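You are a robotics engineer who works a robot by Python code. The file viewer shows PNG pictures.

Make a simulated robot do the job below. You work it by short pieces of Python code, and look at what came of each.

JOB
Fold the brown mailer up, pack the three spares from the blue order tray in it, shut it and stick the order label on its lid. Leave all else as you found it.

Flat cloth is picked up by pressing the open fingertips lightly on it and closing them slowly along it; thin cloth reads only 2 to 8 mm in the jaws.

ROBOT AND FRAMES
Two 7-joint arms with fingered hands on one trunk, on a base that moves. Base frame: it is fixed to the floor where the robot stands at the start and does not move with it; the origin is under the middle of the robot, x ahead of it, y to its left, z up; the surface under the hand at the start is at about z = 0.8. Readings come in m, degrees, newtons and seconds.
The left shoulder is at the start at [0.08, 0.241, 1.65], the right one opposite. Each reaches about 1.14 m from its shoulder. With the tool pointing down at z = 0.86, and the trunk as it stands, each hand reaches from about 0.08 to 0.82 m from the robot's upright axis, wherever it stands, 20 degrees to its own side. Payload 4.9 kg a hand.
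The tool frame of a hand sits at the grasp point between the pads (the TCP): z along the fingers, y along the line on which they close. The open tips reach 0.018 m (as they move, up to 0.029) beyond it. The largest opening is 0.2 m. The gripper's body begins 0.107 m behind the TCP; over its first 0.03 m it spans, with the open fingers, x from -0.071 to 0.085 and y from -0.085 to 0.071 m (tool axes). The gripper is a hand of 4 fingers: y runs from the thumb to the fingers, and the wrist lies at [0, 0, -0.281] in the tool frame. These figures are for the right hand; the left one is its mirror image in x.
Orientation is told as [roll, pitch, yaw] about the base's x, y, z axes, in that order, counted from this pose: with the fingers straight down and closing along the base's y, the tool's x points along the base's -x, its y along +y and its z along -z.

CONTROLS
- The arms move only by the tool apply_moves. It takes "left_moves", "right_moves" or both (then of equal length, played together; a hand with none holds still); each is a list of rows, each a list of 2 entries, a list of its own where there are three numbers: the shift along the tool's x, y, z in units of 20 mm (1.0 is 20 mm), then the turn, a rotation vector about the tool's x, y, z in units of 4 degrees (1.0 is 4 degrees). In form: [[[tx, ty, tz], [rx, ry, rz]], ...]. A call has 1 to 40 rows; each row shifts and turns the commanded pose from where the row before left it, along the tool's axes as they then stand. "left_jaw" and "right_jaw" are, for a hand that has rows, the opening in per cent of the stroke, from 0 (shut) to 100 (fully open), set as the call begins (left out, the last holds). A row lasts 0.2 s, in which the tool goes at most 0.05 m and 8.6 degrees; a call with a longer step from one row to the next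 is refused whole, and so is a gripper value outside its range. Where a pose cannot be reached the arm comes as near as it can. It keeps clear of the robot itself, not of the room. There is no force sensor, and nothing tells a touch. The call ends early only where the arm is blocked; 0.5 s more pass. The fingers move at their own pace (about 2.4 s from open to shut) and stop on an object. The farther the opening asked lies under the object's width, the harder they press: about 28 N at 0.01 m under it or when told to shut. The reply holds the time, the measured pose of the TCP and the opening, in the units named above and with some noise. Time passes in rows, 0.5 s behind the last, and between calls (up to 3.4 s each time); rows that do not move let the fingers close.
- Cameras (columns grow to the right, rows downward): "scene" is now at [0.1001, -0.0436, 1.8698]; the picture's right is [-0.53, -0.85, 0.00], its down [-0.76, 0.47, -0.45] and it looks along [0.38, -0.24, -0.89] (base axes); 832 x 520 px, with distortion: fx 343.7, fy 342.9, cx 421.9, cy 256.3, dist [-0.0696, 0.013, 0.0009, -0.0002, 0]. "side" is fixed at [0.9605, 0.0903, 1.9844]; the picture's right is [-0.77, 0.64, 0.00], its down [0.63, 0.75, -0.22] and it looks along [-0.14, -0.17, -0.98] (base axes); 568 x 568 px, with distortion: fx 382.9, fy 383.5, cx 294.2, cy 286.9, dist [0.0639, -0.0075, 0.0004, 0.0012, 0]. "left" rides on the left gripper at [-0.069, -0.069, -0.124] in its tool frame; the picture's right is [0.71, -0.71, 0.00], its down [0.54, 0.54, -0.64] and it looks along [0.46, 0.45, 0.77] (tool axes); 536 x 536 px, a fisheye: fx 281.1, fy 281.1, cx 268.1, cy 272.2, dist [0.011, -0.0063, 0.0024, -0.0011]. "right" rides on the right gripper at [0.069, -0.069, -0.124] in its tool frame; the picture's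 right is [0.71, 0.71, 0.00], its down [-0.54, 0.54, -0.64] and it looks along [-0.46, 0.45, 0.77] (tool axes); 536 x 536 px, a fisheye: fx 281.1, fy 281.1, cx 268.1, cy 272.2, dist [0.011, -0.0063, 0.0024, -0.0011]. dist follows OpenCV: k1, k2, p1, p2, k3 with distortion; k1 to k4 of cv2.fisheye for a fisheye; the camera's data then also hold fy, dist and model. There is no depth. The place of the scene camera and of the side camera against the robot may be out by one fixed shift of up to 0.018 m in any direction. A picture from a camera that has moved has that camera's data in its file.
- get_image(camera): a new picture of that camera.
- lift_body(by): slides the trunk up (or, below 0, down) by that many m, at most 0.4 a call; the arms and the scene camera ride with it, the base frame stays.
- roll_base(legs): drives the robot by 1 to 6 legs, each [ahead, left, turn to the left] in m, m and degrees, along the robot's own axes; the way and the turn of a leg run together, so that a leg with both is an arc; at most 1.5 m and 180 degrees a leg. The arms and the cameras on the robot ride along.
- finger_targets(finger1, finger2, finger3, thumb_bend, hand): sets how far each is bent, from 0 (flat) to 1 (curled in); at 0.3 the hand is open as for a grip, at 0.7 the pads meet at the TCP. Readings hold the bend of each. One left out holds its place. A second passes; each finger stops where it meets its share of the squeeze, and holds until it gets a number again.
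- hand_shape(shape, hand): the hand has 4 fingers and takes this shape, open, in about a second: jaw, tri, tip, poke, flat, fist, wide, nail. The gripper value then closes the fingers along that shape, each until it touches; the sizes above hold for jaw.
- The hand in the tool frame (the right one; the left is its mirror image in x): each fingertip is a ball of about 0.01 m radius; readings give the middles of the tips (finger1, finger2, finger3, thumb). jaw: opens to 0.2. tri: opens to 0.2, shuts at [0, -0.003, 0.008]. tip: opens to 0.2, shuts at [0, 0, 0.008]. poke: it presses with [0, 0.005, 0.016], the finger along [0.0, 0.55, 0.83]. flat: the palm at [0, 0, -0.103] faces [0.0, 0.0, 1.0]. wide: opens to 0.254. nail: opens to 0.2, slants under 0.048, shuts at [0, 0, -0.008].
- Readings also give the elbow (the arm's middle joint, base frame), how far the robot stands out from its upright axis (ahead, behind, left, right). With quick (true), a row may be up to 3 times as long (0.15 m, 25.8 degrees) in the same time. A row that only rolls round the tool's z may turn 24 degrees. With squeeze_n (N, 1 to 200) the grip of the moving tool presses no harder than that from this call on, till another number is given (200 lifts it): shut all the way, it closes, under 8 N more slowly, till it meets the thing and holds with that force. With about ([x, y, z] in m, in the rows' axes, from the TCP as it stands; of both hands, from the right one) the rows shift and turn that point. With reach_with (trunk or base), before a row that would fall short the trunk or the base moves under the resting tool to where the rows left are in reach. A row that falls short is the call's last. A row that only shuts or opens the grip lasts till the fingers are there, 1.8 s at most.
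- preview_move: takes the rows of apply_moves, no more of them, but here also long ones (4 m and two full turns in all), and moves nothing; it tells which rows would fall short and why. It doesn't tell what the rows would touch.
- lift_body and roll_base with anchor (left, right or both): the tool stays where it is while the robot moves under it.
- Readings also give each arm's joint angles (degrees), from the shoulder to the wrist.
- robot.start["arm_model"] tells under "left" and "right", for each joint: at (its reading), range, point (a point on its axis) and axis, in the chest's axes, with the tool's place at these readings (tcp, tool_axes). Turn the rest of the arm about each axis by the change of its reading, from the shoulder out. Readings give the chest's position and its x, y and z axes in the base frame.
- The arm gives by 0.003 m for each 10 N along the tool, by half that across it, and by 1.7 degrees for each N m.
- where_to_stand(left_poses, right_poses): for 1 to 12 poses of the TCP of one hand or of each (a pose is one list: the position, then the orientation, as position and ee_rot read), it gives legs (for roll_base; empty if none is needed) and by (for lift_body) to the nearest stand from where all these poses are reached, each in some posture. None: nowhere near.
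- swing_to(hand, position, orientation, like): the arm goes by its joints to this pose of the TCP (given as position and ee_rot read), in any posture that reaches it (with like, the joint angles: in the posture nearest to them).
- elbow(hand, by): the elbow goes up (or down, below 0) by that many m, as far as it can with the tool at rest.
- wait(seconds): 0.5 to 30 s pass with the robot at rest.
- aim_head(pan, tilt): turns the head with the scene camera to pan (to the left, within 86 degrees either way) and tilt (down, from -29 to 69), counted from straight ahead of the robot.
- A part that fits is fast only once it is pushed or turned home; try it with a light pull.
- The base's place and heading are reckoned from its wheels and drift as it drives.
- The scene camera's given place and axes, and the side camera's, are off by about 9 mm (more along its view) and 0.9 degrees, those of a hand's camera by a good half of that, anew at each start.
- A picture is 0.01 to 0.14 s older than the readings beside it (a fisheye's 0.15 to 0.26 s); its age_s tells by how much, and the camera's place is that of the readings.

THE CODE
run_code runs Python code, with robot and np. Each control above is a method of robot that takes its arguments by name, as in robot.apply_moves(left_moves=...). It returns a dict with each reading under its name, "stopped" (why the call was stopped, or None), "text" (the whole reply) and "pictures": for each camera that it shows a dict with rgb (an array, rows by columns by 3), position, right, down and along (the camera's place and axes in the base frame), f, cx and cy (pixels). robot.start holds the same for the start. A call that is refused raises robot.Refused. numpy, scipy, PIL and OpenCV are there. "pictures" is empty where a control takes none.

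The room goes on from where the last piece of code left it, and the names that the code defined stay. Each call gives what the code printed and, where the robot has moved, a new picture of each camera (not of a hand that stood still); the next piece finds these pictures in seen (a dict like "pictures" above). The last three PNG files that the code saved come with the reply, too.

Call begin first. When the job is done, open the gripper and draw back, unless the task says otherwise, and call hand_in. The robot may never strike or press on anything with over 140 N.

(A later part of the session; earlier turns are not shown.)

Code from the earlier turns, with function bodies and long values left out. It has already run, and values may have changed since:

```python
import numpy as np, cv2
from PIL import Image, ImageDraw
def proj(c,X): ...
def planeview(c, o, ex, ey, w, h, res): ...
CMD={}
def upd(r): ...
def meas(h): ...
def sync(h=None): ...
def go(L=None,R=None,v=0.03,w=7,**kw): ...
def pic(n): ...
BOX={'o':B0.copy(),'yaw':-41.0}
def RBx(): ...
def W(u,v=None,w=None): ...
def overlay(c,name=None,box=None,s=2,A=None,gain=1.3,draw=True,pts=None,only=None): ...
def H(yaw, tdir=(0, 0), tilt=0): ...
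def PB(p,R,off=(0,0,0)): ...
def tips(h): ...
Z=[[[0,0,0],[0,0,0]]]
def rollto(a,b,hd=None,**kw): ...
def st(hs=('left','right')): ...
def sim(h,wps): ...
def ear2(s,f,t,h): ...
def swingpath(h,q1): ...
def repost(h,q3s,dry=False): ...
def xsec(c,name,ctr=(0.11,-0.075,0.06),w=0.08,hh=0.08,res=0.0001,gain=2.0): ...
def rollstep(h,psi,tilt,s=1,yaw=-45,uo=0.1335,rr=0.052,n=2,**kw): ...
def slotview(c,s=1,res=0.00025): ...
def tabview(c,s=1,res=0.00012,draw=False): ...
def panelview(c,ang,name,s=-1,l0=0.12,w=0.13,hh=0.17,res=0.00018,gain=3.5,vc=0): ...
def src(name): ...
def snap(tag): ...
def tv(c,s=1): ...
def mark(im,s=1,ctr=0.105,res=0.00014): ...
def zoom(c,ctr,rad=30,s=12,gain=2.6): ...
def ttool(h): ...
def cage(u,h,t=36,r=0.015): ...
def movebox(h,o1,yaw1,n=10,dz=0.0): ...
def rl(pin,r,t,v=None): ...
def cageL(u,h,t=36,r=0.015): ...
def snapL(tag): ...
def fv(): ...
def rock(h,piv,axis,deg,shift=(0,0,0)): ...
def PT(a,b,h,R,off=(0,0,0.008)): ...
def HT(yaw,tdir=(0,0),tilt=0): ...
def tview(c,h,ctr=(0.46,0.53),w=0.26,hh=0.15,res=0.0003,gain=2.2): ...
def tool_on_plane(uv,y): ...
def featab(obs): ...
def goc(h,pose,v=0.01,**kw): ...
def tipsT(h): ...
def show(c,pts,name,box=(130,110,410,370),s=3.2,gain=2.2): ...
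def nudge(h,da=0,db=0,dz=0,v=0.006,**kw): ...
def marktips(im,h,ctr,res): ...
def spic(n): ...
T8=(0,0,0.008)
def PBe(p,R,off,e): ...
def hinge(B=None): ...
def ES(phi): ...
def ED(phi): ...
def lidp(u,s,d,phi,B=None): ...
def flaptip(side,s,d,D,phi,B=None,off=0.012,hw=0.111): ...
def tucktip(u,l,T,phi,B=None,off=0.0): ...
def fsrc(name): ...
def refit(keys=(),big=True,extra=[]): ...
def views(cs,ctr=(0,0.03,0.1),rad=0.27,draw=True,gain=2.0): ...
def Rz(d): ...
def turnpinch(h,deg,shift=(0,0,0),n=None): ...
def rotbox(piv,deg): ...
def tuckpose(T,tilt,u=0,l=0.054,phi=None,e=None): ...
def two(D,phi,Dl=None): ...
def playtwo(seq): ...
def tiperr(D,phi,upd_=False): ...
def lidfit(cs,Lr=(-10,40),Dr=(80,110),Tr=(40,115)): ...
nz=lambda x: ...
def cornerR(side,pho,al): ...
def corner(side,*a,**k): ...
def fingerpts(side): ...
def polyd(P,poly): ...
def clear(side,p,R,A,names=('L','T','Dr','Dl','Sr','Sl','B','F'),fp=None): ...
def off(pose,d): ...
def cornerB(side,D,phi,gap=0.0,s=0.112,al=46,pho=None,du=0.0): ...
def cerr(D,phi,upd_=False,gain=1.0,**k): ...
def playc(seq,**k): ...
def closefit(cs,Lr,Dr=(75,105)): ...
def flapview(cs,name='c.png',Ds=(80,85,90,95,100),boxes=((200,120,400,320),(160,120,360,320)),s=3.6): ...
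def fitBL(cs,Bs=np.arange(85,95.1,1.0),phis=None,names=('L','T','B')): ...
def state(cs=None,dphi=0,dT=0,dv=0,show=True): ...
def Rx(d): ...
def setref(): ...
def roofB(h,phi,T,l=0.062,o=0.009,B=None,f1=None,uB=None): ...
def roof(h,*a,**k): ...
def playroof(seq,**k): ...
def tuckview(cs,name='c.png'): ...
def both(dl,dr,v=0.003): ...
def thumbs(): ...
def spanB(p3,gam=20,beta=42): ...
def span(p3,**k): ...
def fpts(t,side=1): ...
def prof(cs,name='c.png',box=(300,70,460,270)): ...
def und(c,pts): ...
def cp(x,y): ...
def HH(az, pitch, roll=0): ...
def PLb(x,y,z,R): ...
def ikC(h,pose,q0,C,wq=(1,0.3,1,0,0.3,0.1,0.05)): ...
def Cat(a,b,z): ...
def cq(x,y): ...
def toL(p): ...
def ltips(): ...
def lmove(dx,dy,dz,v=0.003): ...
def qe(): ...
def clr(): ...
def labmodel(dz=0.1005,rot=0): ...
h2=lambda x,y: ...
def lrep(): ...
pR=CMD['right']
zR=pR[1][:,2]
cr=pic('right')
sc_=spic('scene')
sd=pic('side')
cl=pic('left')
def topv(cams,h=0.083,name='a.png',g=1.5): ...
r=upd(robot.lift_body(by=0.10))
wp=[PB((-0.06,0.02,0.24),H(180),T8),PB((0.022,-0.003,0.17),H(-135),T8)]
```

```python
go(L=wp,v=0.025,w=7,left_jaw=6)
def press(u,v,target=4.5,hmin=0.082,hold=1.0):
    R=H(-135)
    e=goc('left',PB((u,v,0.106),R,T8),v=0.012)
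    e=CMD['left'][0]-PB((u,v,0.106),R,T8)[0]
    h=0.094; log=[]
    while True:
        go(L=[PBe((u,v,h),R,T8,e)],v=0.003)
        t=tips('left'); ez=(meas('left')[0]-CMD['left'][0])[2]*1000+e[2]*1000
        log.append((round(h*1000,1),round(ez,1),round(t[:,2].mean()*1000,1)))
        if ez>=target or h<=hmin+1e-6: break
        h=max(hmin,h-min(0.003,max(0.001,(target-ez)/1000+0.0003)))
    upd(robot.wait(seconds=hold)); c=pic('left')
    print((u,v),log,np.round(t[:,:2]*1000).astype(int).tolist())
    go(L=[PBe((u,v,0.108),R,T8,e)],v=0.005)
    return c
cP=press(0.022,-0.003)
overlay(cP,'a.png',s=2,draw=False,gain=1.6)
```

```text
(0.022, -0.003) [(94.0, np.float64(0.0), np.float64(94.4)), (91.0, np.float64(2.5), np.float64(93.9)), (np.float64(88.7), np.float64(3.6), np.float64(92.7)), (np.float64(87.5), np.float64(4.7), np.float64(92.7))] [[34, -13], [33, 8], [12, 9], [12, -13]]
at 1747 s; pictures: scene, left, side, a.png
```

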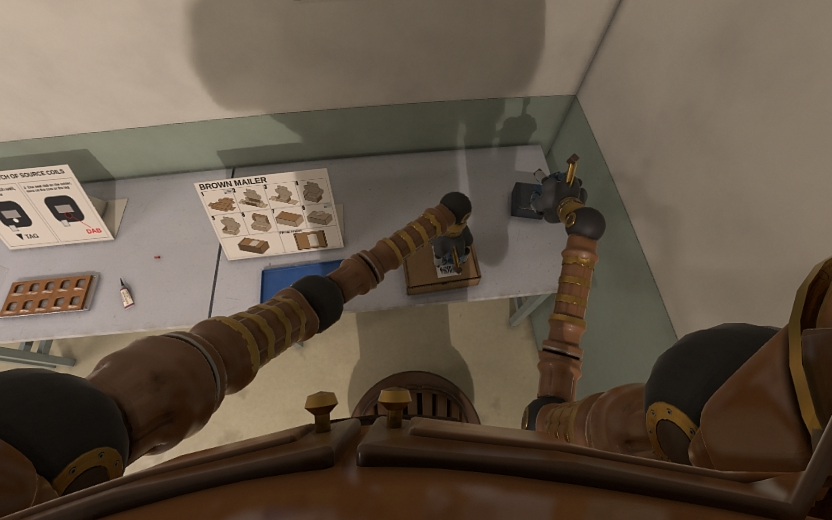

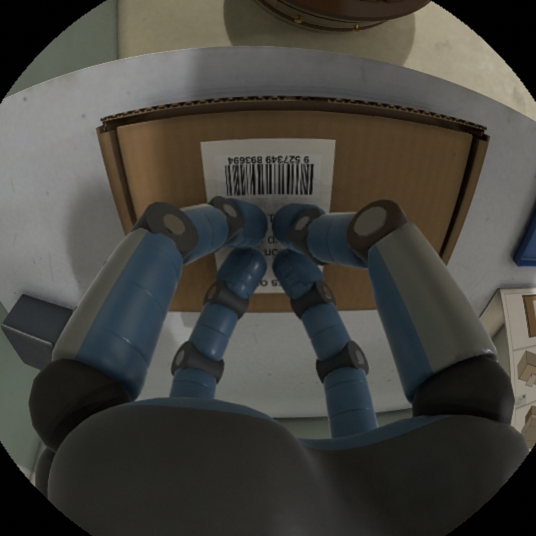

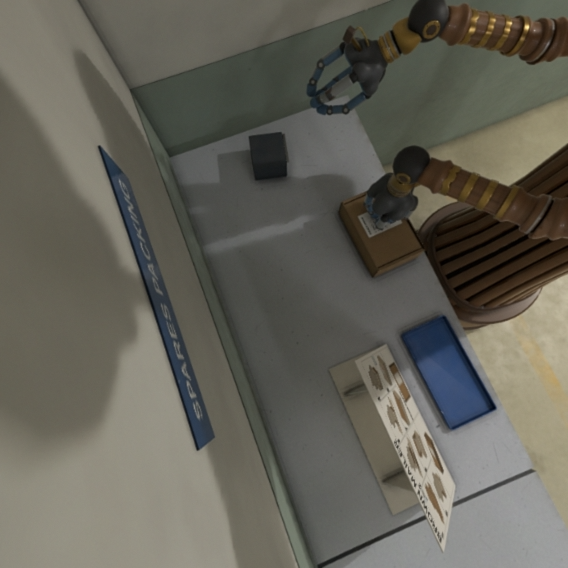

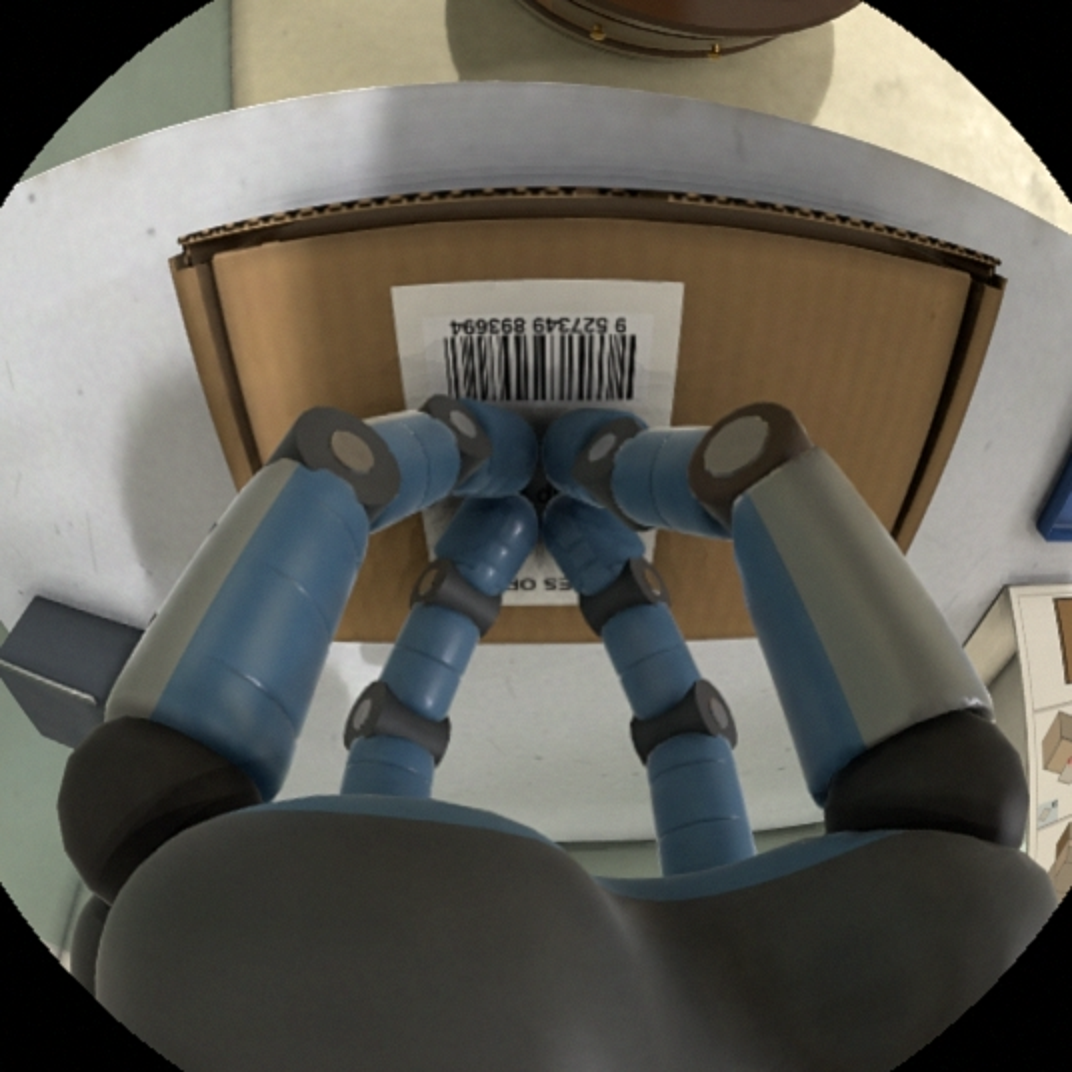

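```python
for du,dv in [(0,0.04),(0.02,0.04),(0.02,0.0),(0.02,-0.04),(0,-0.04),(-0.02,-0.04),(-0.02,0.0),(-0.02,0.04)]:
    cP=press(0.022+du,-0.003+dv,target=4.0,hold=0.7)
go(L=[PB((0.022,0.02,0.2),H(-135),T8)],v=0.015)
cl=spic('left'); overlay(cl,'a.png',s=2,draw=False,gain=1.6)
```

```text
(0.022, 0.037) [(94.0, np.float64(2.2), np.float64(96.3)), (np.float64(91.9), np.float64(2.2), np.float64(94.0)), (np.float64(89.8), np.float64(4.0), np.float64(93.7))] [[36, 27], [36, 48], [14, 48], [14, 27]]
(0.041999999999999996, 0.037) [(94.0, np.float64(1.3), np.float64(95.4)), (91.0, np.float64(4.8), np.float64(95.9))] [[54, 27], [54, 50], [32, 50], [32, 28]]
(0.041999999999999996, -0.003) [(94.0, np.float64(1.8), np.float64(95.7)), (np.float64(91.5), np.float64(2.5), np.float64(94.0)), (np.float64(89.7), np.float64(3.9), np.float64(93.6)), (np.float64(88.7), np.float64(5.2), np.float64(93.9))] [[54, -15], [52, 7], [32, 7], [32, -14]]
(0.041999999999999996, -0.043000000000000003) [(94.0, np.float64(0.2), np.float64(93.8)), (91.0, np.float64(2.1), np.float64(93.0)), (np.float64(88.8), np.float64(4.2), np.float64(93.5))] [[53, -52], [53, -30], [31, -30], [30, -51]]
(0.022, -0.043000000000000003) [(94.0, np.float64(-0.6), np.float64(93.6)), (91.0, np.float64(0.5), np.float64(91.6)), (88.0, np.float64(3.5), np.float64(91.5)), (87.0, np.float64(4.4), np.float64(91.6))] [[34, -54], [33, -32], [13, -32], [12, -53]]
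(0.0019999999999999983, -0.043000000000000003) [(94.0, np.float64(0.2), np.float64(94.1)), (91.0, np.float64(0.8), np.float64(91.6)), (88.0, np.float64(5.0), np.float64(93.0))] [[14, -53], [14, -31], [-10, -31], [-9, -52]]
(0.0019999999999999983, -0.003) [(94.0, np.float64(0.7), np.float64(94.8)), (91.0, np.float64(3.2), np.float64(94.3)), (np.float64(89.9), np.float64(3.2), np.float64(93.1)), (np.float64(88.8), np.float64(4.2), np.float64(93.0))] [[12, -14], [11, 9], [-10, 8], [-10, -13]]
(0.0019999999999999983, 0.037) [(94.0, np.float64(0.7), np.float64(94.8)), (91.0, np.float64(3.3), np.float64(94.4)), (np.float64(90.0), np.float64(4.5), np.float64(94.4))] [[16, 26], [15, 46], [-6, 48], [-7, 26]]
at 1798 s; pictures: scene, left, side, a.png
```

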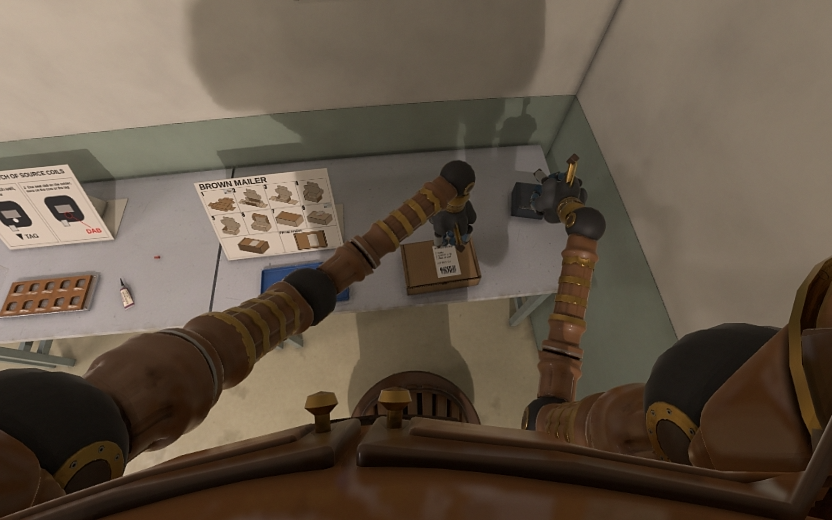

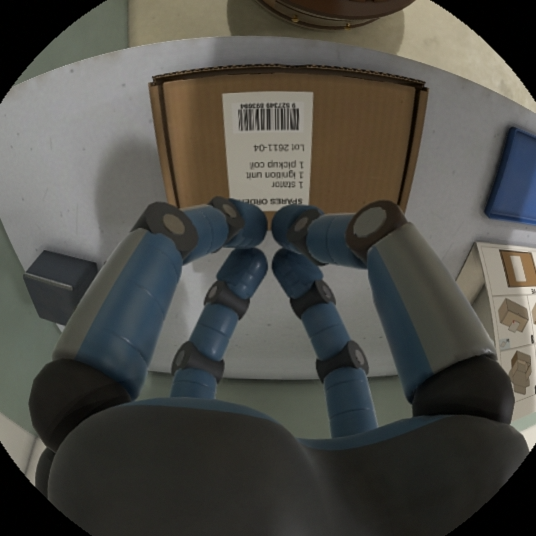

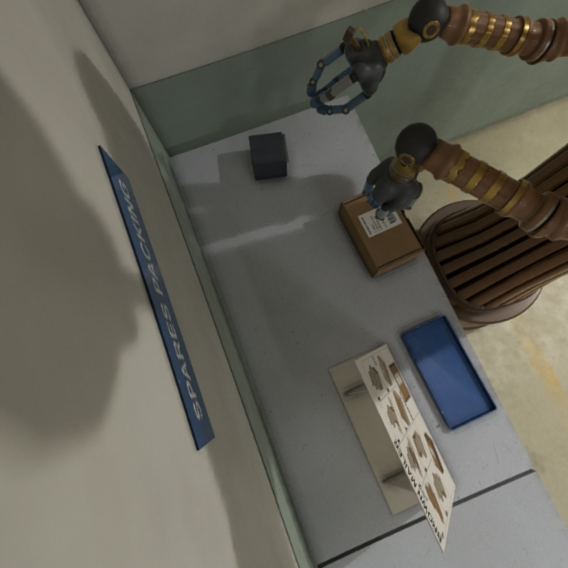

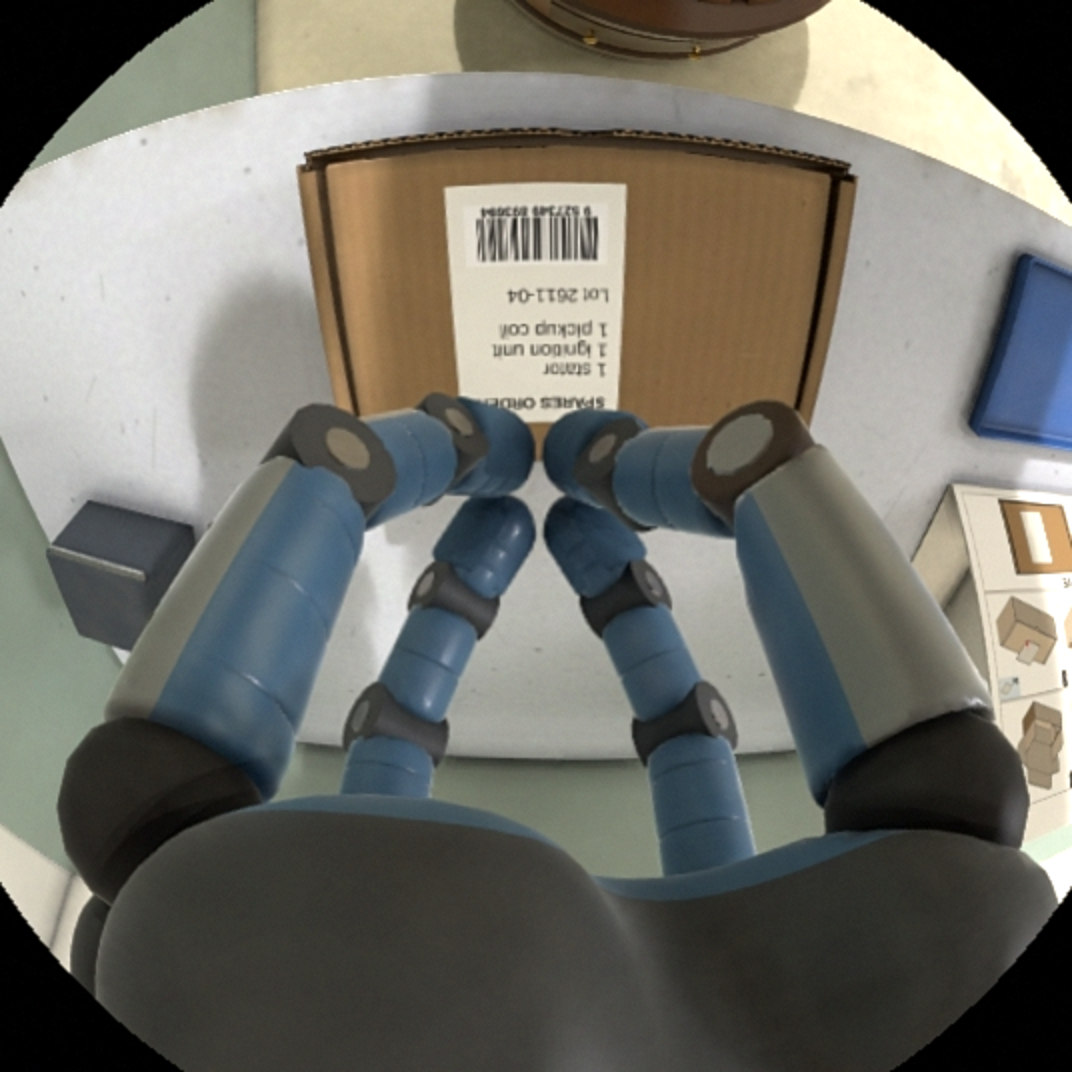

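```python
Rl=H(-135)
goc('left',PB((0.022,0.03,0.108),Rl,T8),v=0.012); e=CMD['left'][0]-PB((0.022,0.03,0.108),Rl,T8)[0]
k0=spic('left')
go(L=[PBe((0.022,0.03,0.0925),Rl,T8,e)],v=0.003); lrep()
k1=spic('left')
go(L=[PBe((0.0175,0.03,0.0925),Rl,T8,e)],v=0.001); lrep()
k2=spic('left')
go(L=[PBe((0.0175,0.03,0.108),Rl,T8,e)],v=0.004)
k3=spic('left')
def edges(c,v=-0.05):
    us=np.arange(-0.14,0.14,0.0002); P=np.array([[W(u,v+dv,0.083) for u in us] for dv in np.linspace(-0.008,0.008,9)])
    uv=proj(c,P).astype(np.float32); im=cv2.remap(c['rgb'].astype(np.float32),uv[...,0],uv[...,1],cv2.INTER_CUBIC).mean(0)
    b=im[:,2]; g=np.gradient(cv2.GaussianBlur(b[None],(0,0),2)[0]); s=cv2.GaussianBlur(im.sum(1)[None],(0,0),2)[0]
    def am(f,lo,hi): m=(us>lo)&(us<hi); return us[m][np.argmax(f[m])]*1000
    l,r=am(g,-0.03,-0.008),am(-g,0.055,0.075); gl,gr=am(-s,-0.118,-0.1),am(-s,0.1,0.12)
    return np.round([gl,l,r,gr,(l+r)/2-(gl+gr)/2],1)
for k in (k0,k1,k2,k3): print(edges(k))
```

```text
cmd z 0.1019 err [ 0.6 -0.   0.4] tips [[34.0, 18.0, 93.8], [33.5, 40.0, 94.3]] [8.5 8.  7.9 8.1]
cmd z 0.1019 err [ 2.2 -0.6  1.1] tips [[31.1, 17.4, 94.5], [31.1, 39.9, 94.9]] [8.5 8.2 7.9 8.1]
[-108.2  -15.6   58.8  109.8   20.8]
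[-107.4  -15.6   58.6  109.4   20.5]
[-104.8  -14.2   58.6  108.4   20.4]
[-108.   -16.    58.   108.8   20.6]
at 1807 s; pictures: scene, left, side
```

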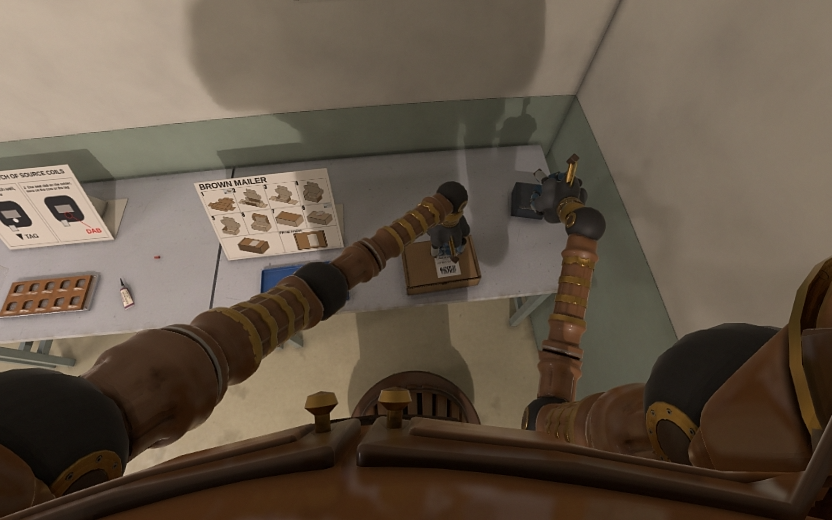

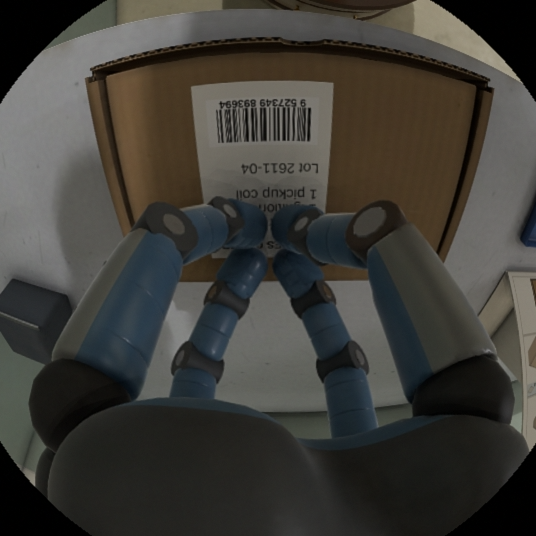

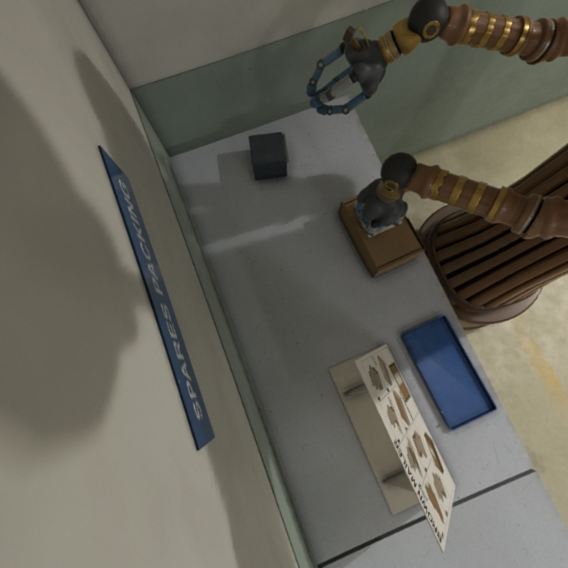

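```python
go(L=[PB((0.0175,0.03,0.19),Rl,T8)],v=0.015)
wp=[PB((-0.10,0.0,0.21),H(180),T8),PB((-0.15,-0.02,0.19),H(135,(1,0),15),T8),PB((-0.14,-0.02,0.17),H(135,(1,0),35),T8)]
sim('left',wp); go(L=wp,v=0.02,w=6)
upd(robot.wait(seconds=5)); cl=pic('left')
overlay(cl,'a.png',box=(60,20,480,300),s=3.2,draw=False,gain=1.7)
s0=robot.start['pictures']['side']['rgb']; s1=pic('side')['rgb']
Image.fromarray(np.hstack([cv2.resize(x,None,fx=1.35,fy=1.35,interpolation=cv2.INTER_CUBIC) for x in (s0,s1)])).save('b.png')
```

```text
[ -5  28 -47  73  20 -93   0] elb [0.23 0.4  1.3 ] wr [0.5  0.08 1.29] 0.0
[  5  24 -52  82  19 -97 -20] elb [0.2  0.44 1.28] wr [0.48 0.13 1.29] 0.0
[  15   20  -57   90   17 -100  -42] elb [0.17 0.46 1.27] wr [0.47 0.18 1.3 ] 0.0
[ 27  13 -62  95  15 -96 -66] elb [0.12 0.48 1.25] wr [0.45 0.23 1.29] 0.0
[ 38   7 -63  98  17 -94 -93] elb [0.08 0.47 1.24] wr [0.44 0.28 1.28] 0.0
[  47    1  -60   96   24  -89 -116] elb [0.04 0.45 1.24] wr [0.44 0.34 1.24] 0.0
[  51   -1  -57   93   33  -85 -125] elb [0.03 0.44 1.24] wr [0.44 0.38 1.21] 0.0
at 1818 s; pictures: scene, left, side, a.png, b.png
```

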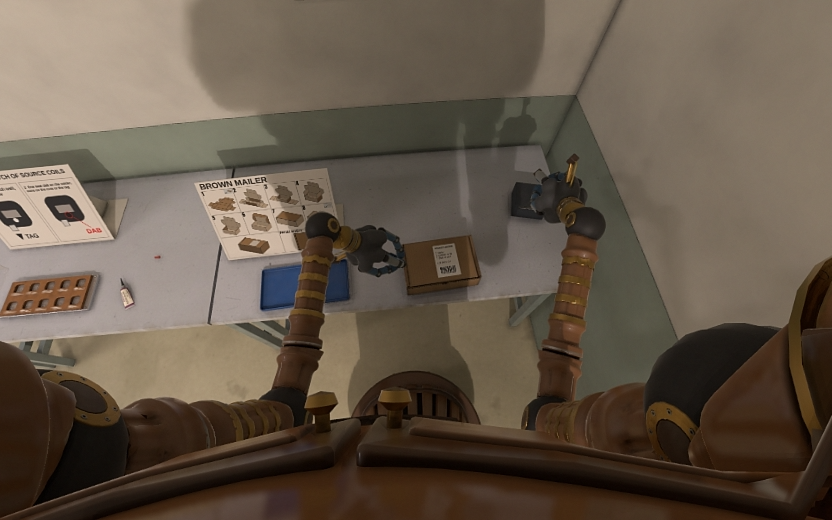

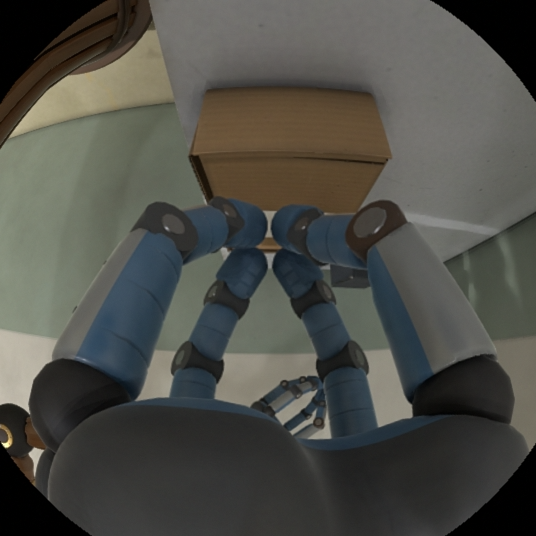

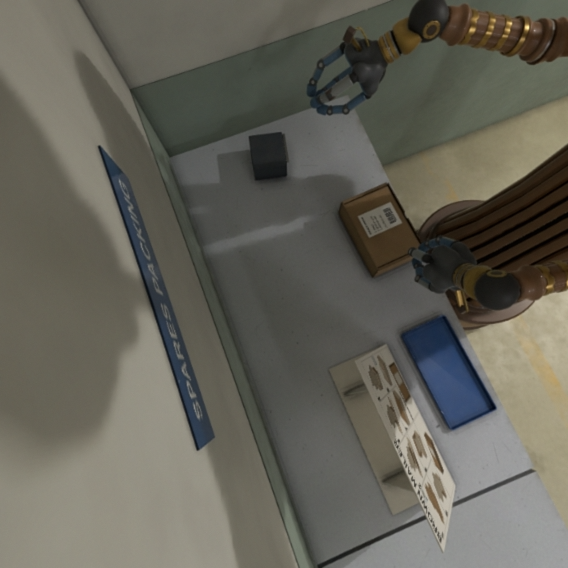

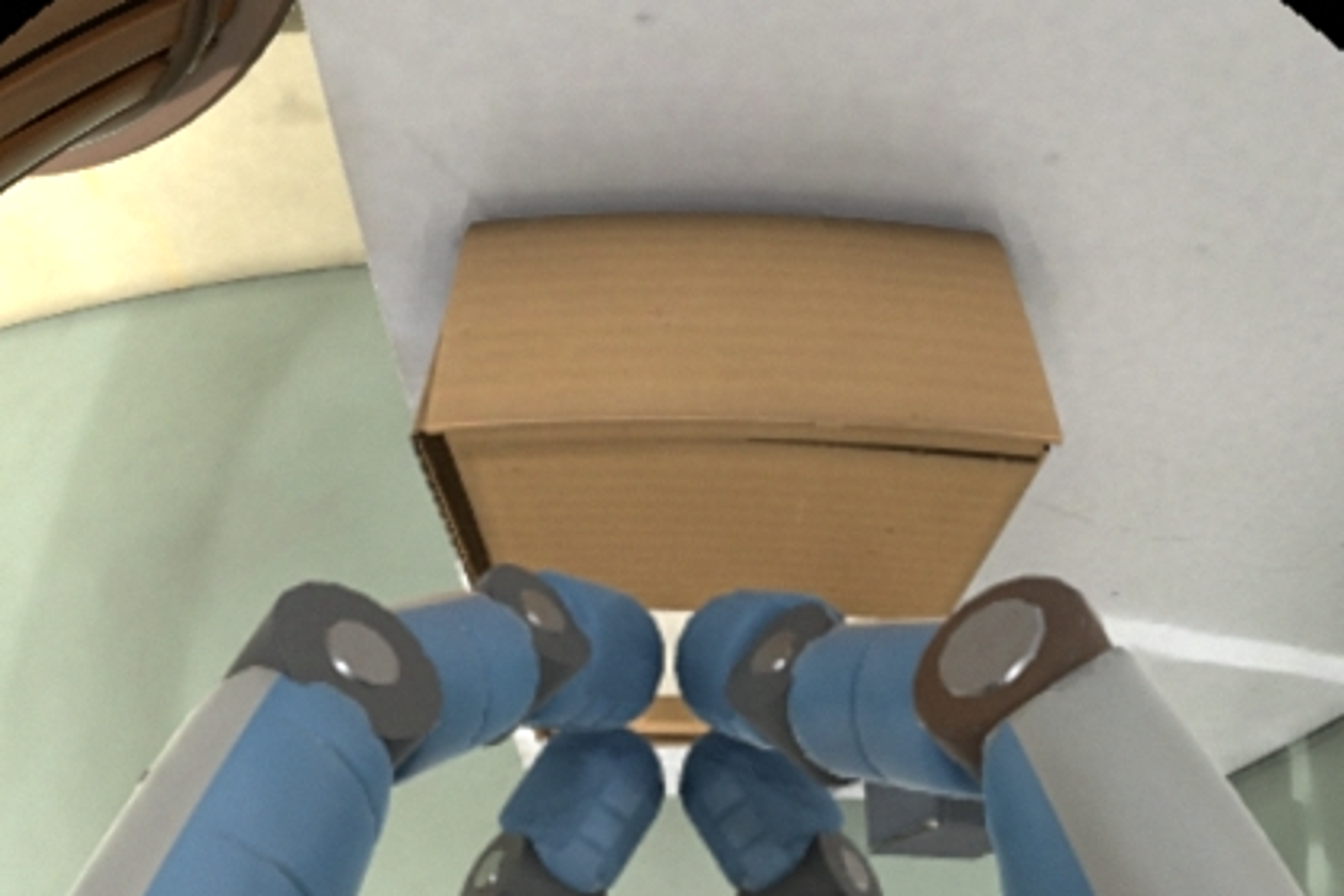

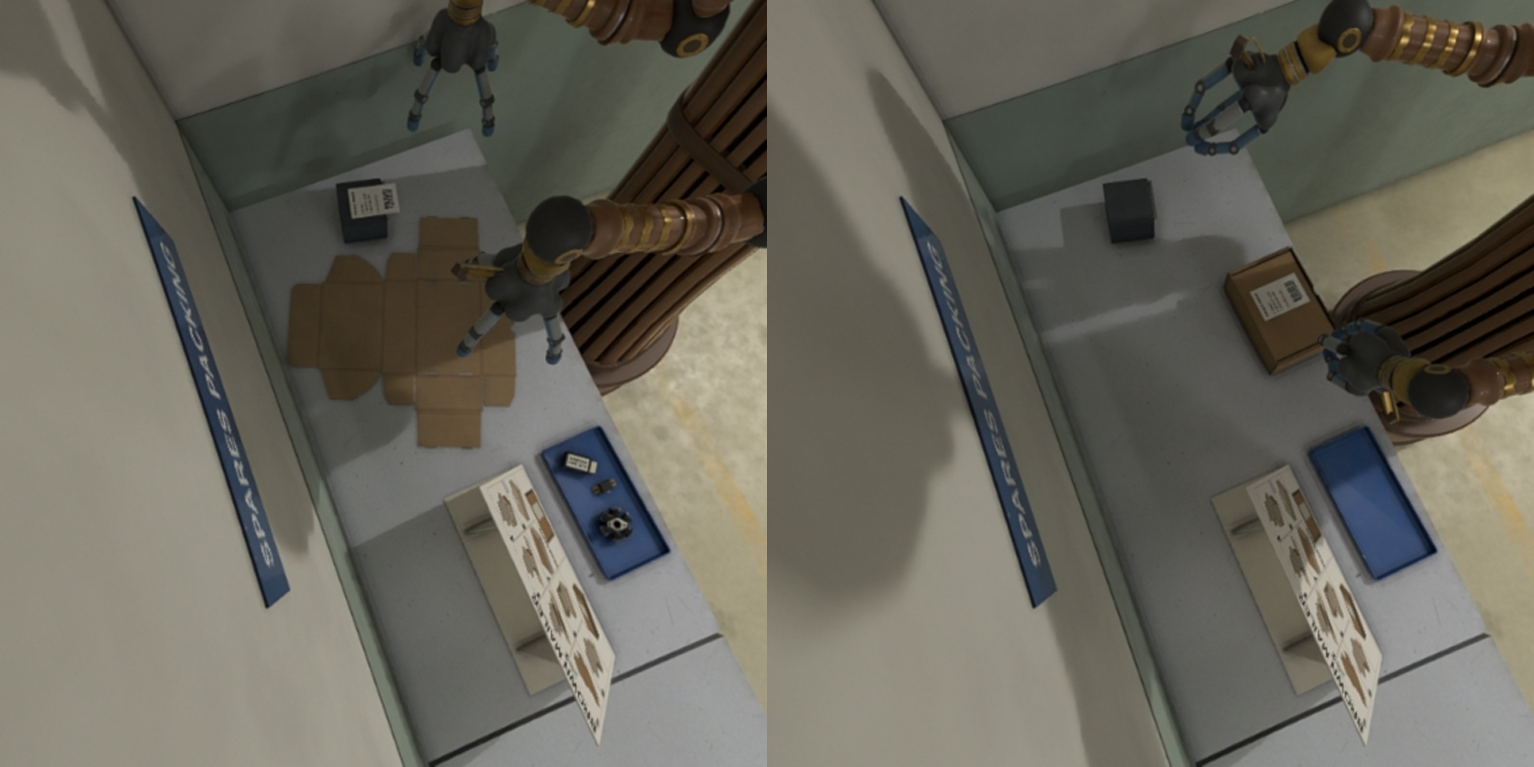

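```python
go(L=[PB((-0.17,-0.02,0.25),H(135,(1,0),20),T8),PB((-0.24,-0.03,0.33),H(135,(0,1),10),T8)],R=[off(CMD['right'],(-0.01,-0.02,0.01)),off(CMD['right'],(-0.02,-0.04,0.02))],v=0.02,w=5)
upd(robot.apply_moves(left_moves=Z*10,right_moves=Z*10,left_jaw=100,right_jaw=100,squeeze_n=200))
upd(robot.wait(seconds=8)); st(); print(clr())
sc_=pic('scene'); sd=pic('side'); topv([sc_,sd])
```

```text
L tcpB [-0.2396 -0.0338  0.3359] err [ 0.4 -2.5 -2. ] [ 0.2 -0.2  0.1] w 0.1977 q [  40   -2  -58  122   -5 -112 -115] elb ab [0.03 0.44 1.23]
   tips [[-318, -109, 314], [-162, -109, 315], [-161, 44, 343], [-318, 43, 342]] [0.3, 0.3, 0.3, 0.3]
R tcpB [0.2913 0.0451 0.3446] err [-1.9 -1.8  1.2] [ 0.  -0.1 -0. ] w 0.1996 q [ -8 -13  27 117  18 -51 121] elb ab [-0.08 -0.05  1.24]
   tips [[377, 82, 403], [361, -6, 275], [208, 21, 276], [224, 108, 404]] [0.3, 0.3, 0.3, 0.3]
0.265
at 1833 s; pictures: scene, right, left, side, a.png
```

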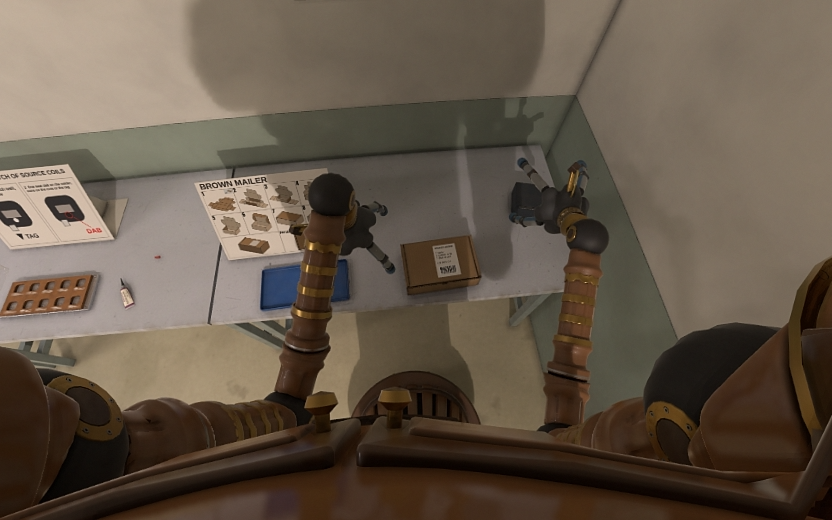

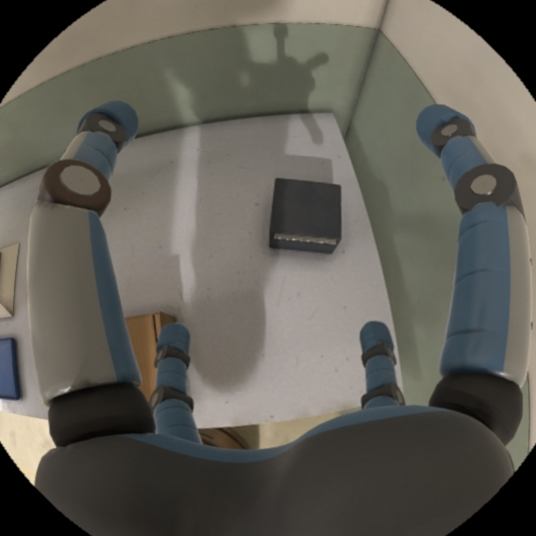

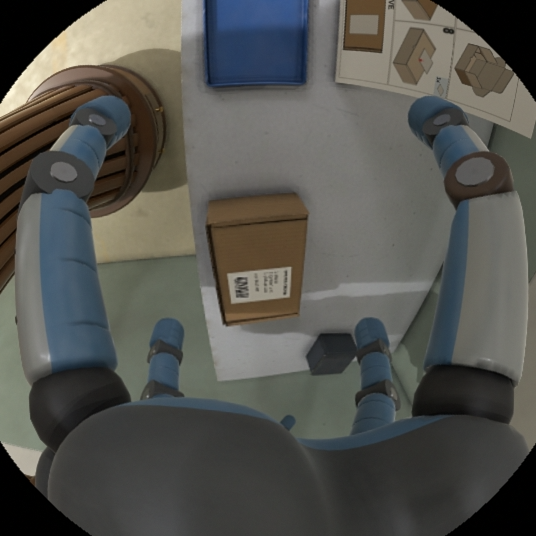

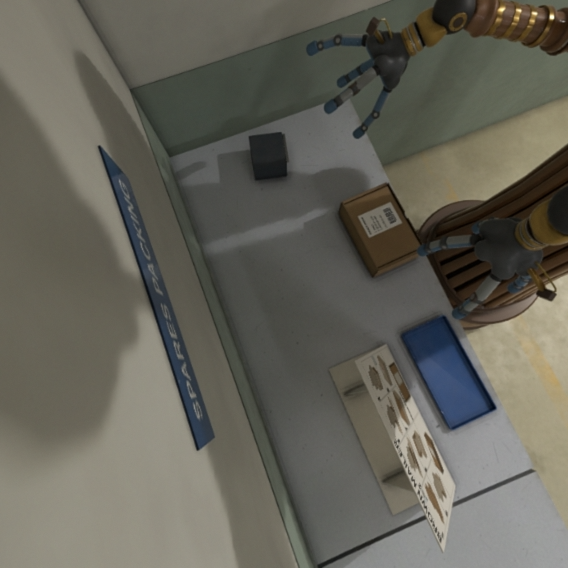

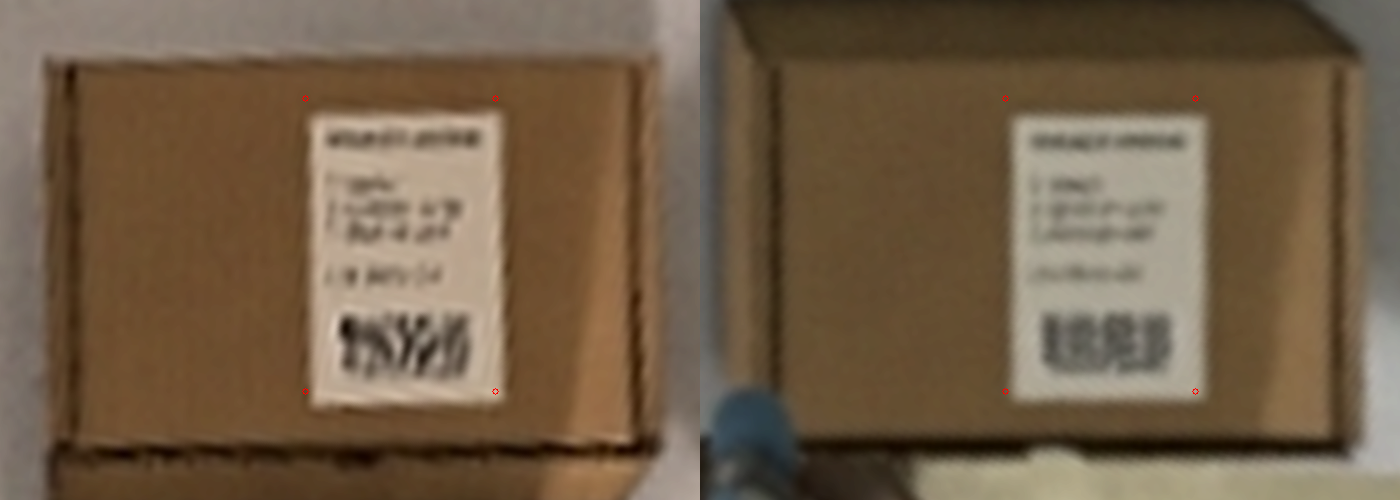

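Request:
hand_in()

```text
Handed in.
```

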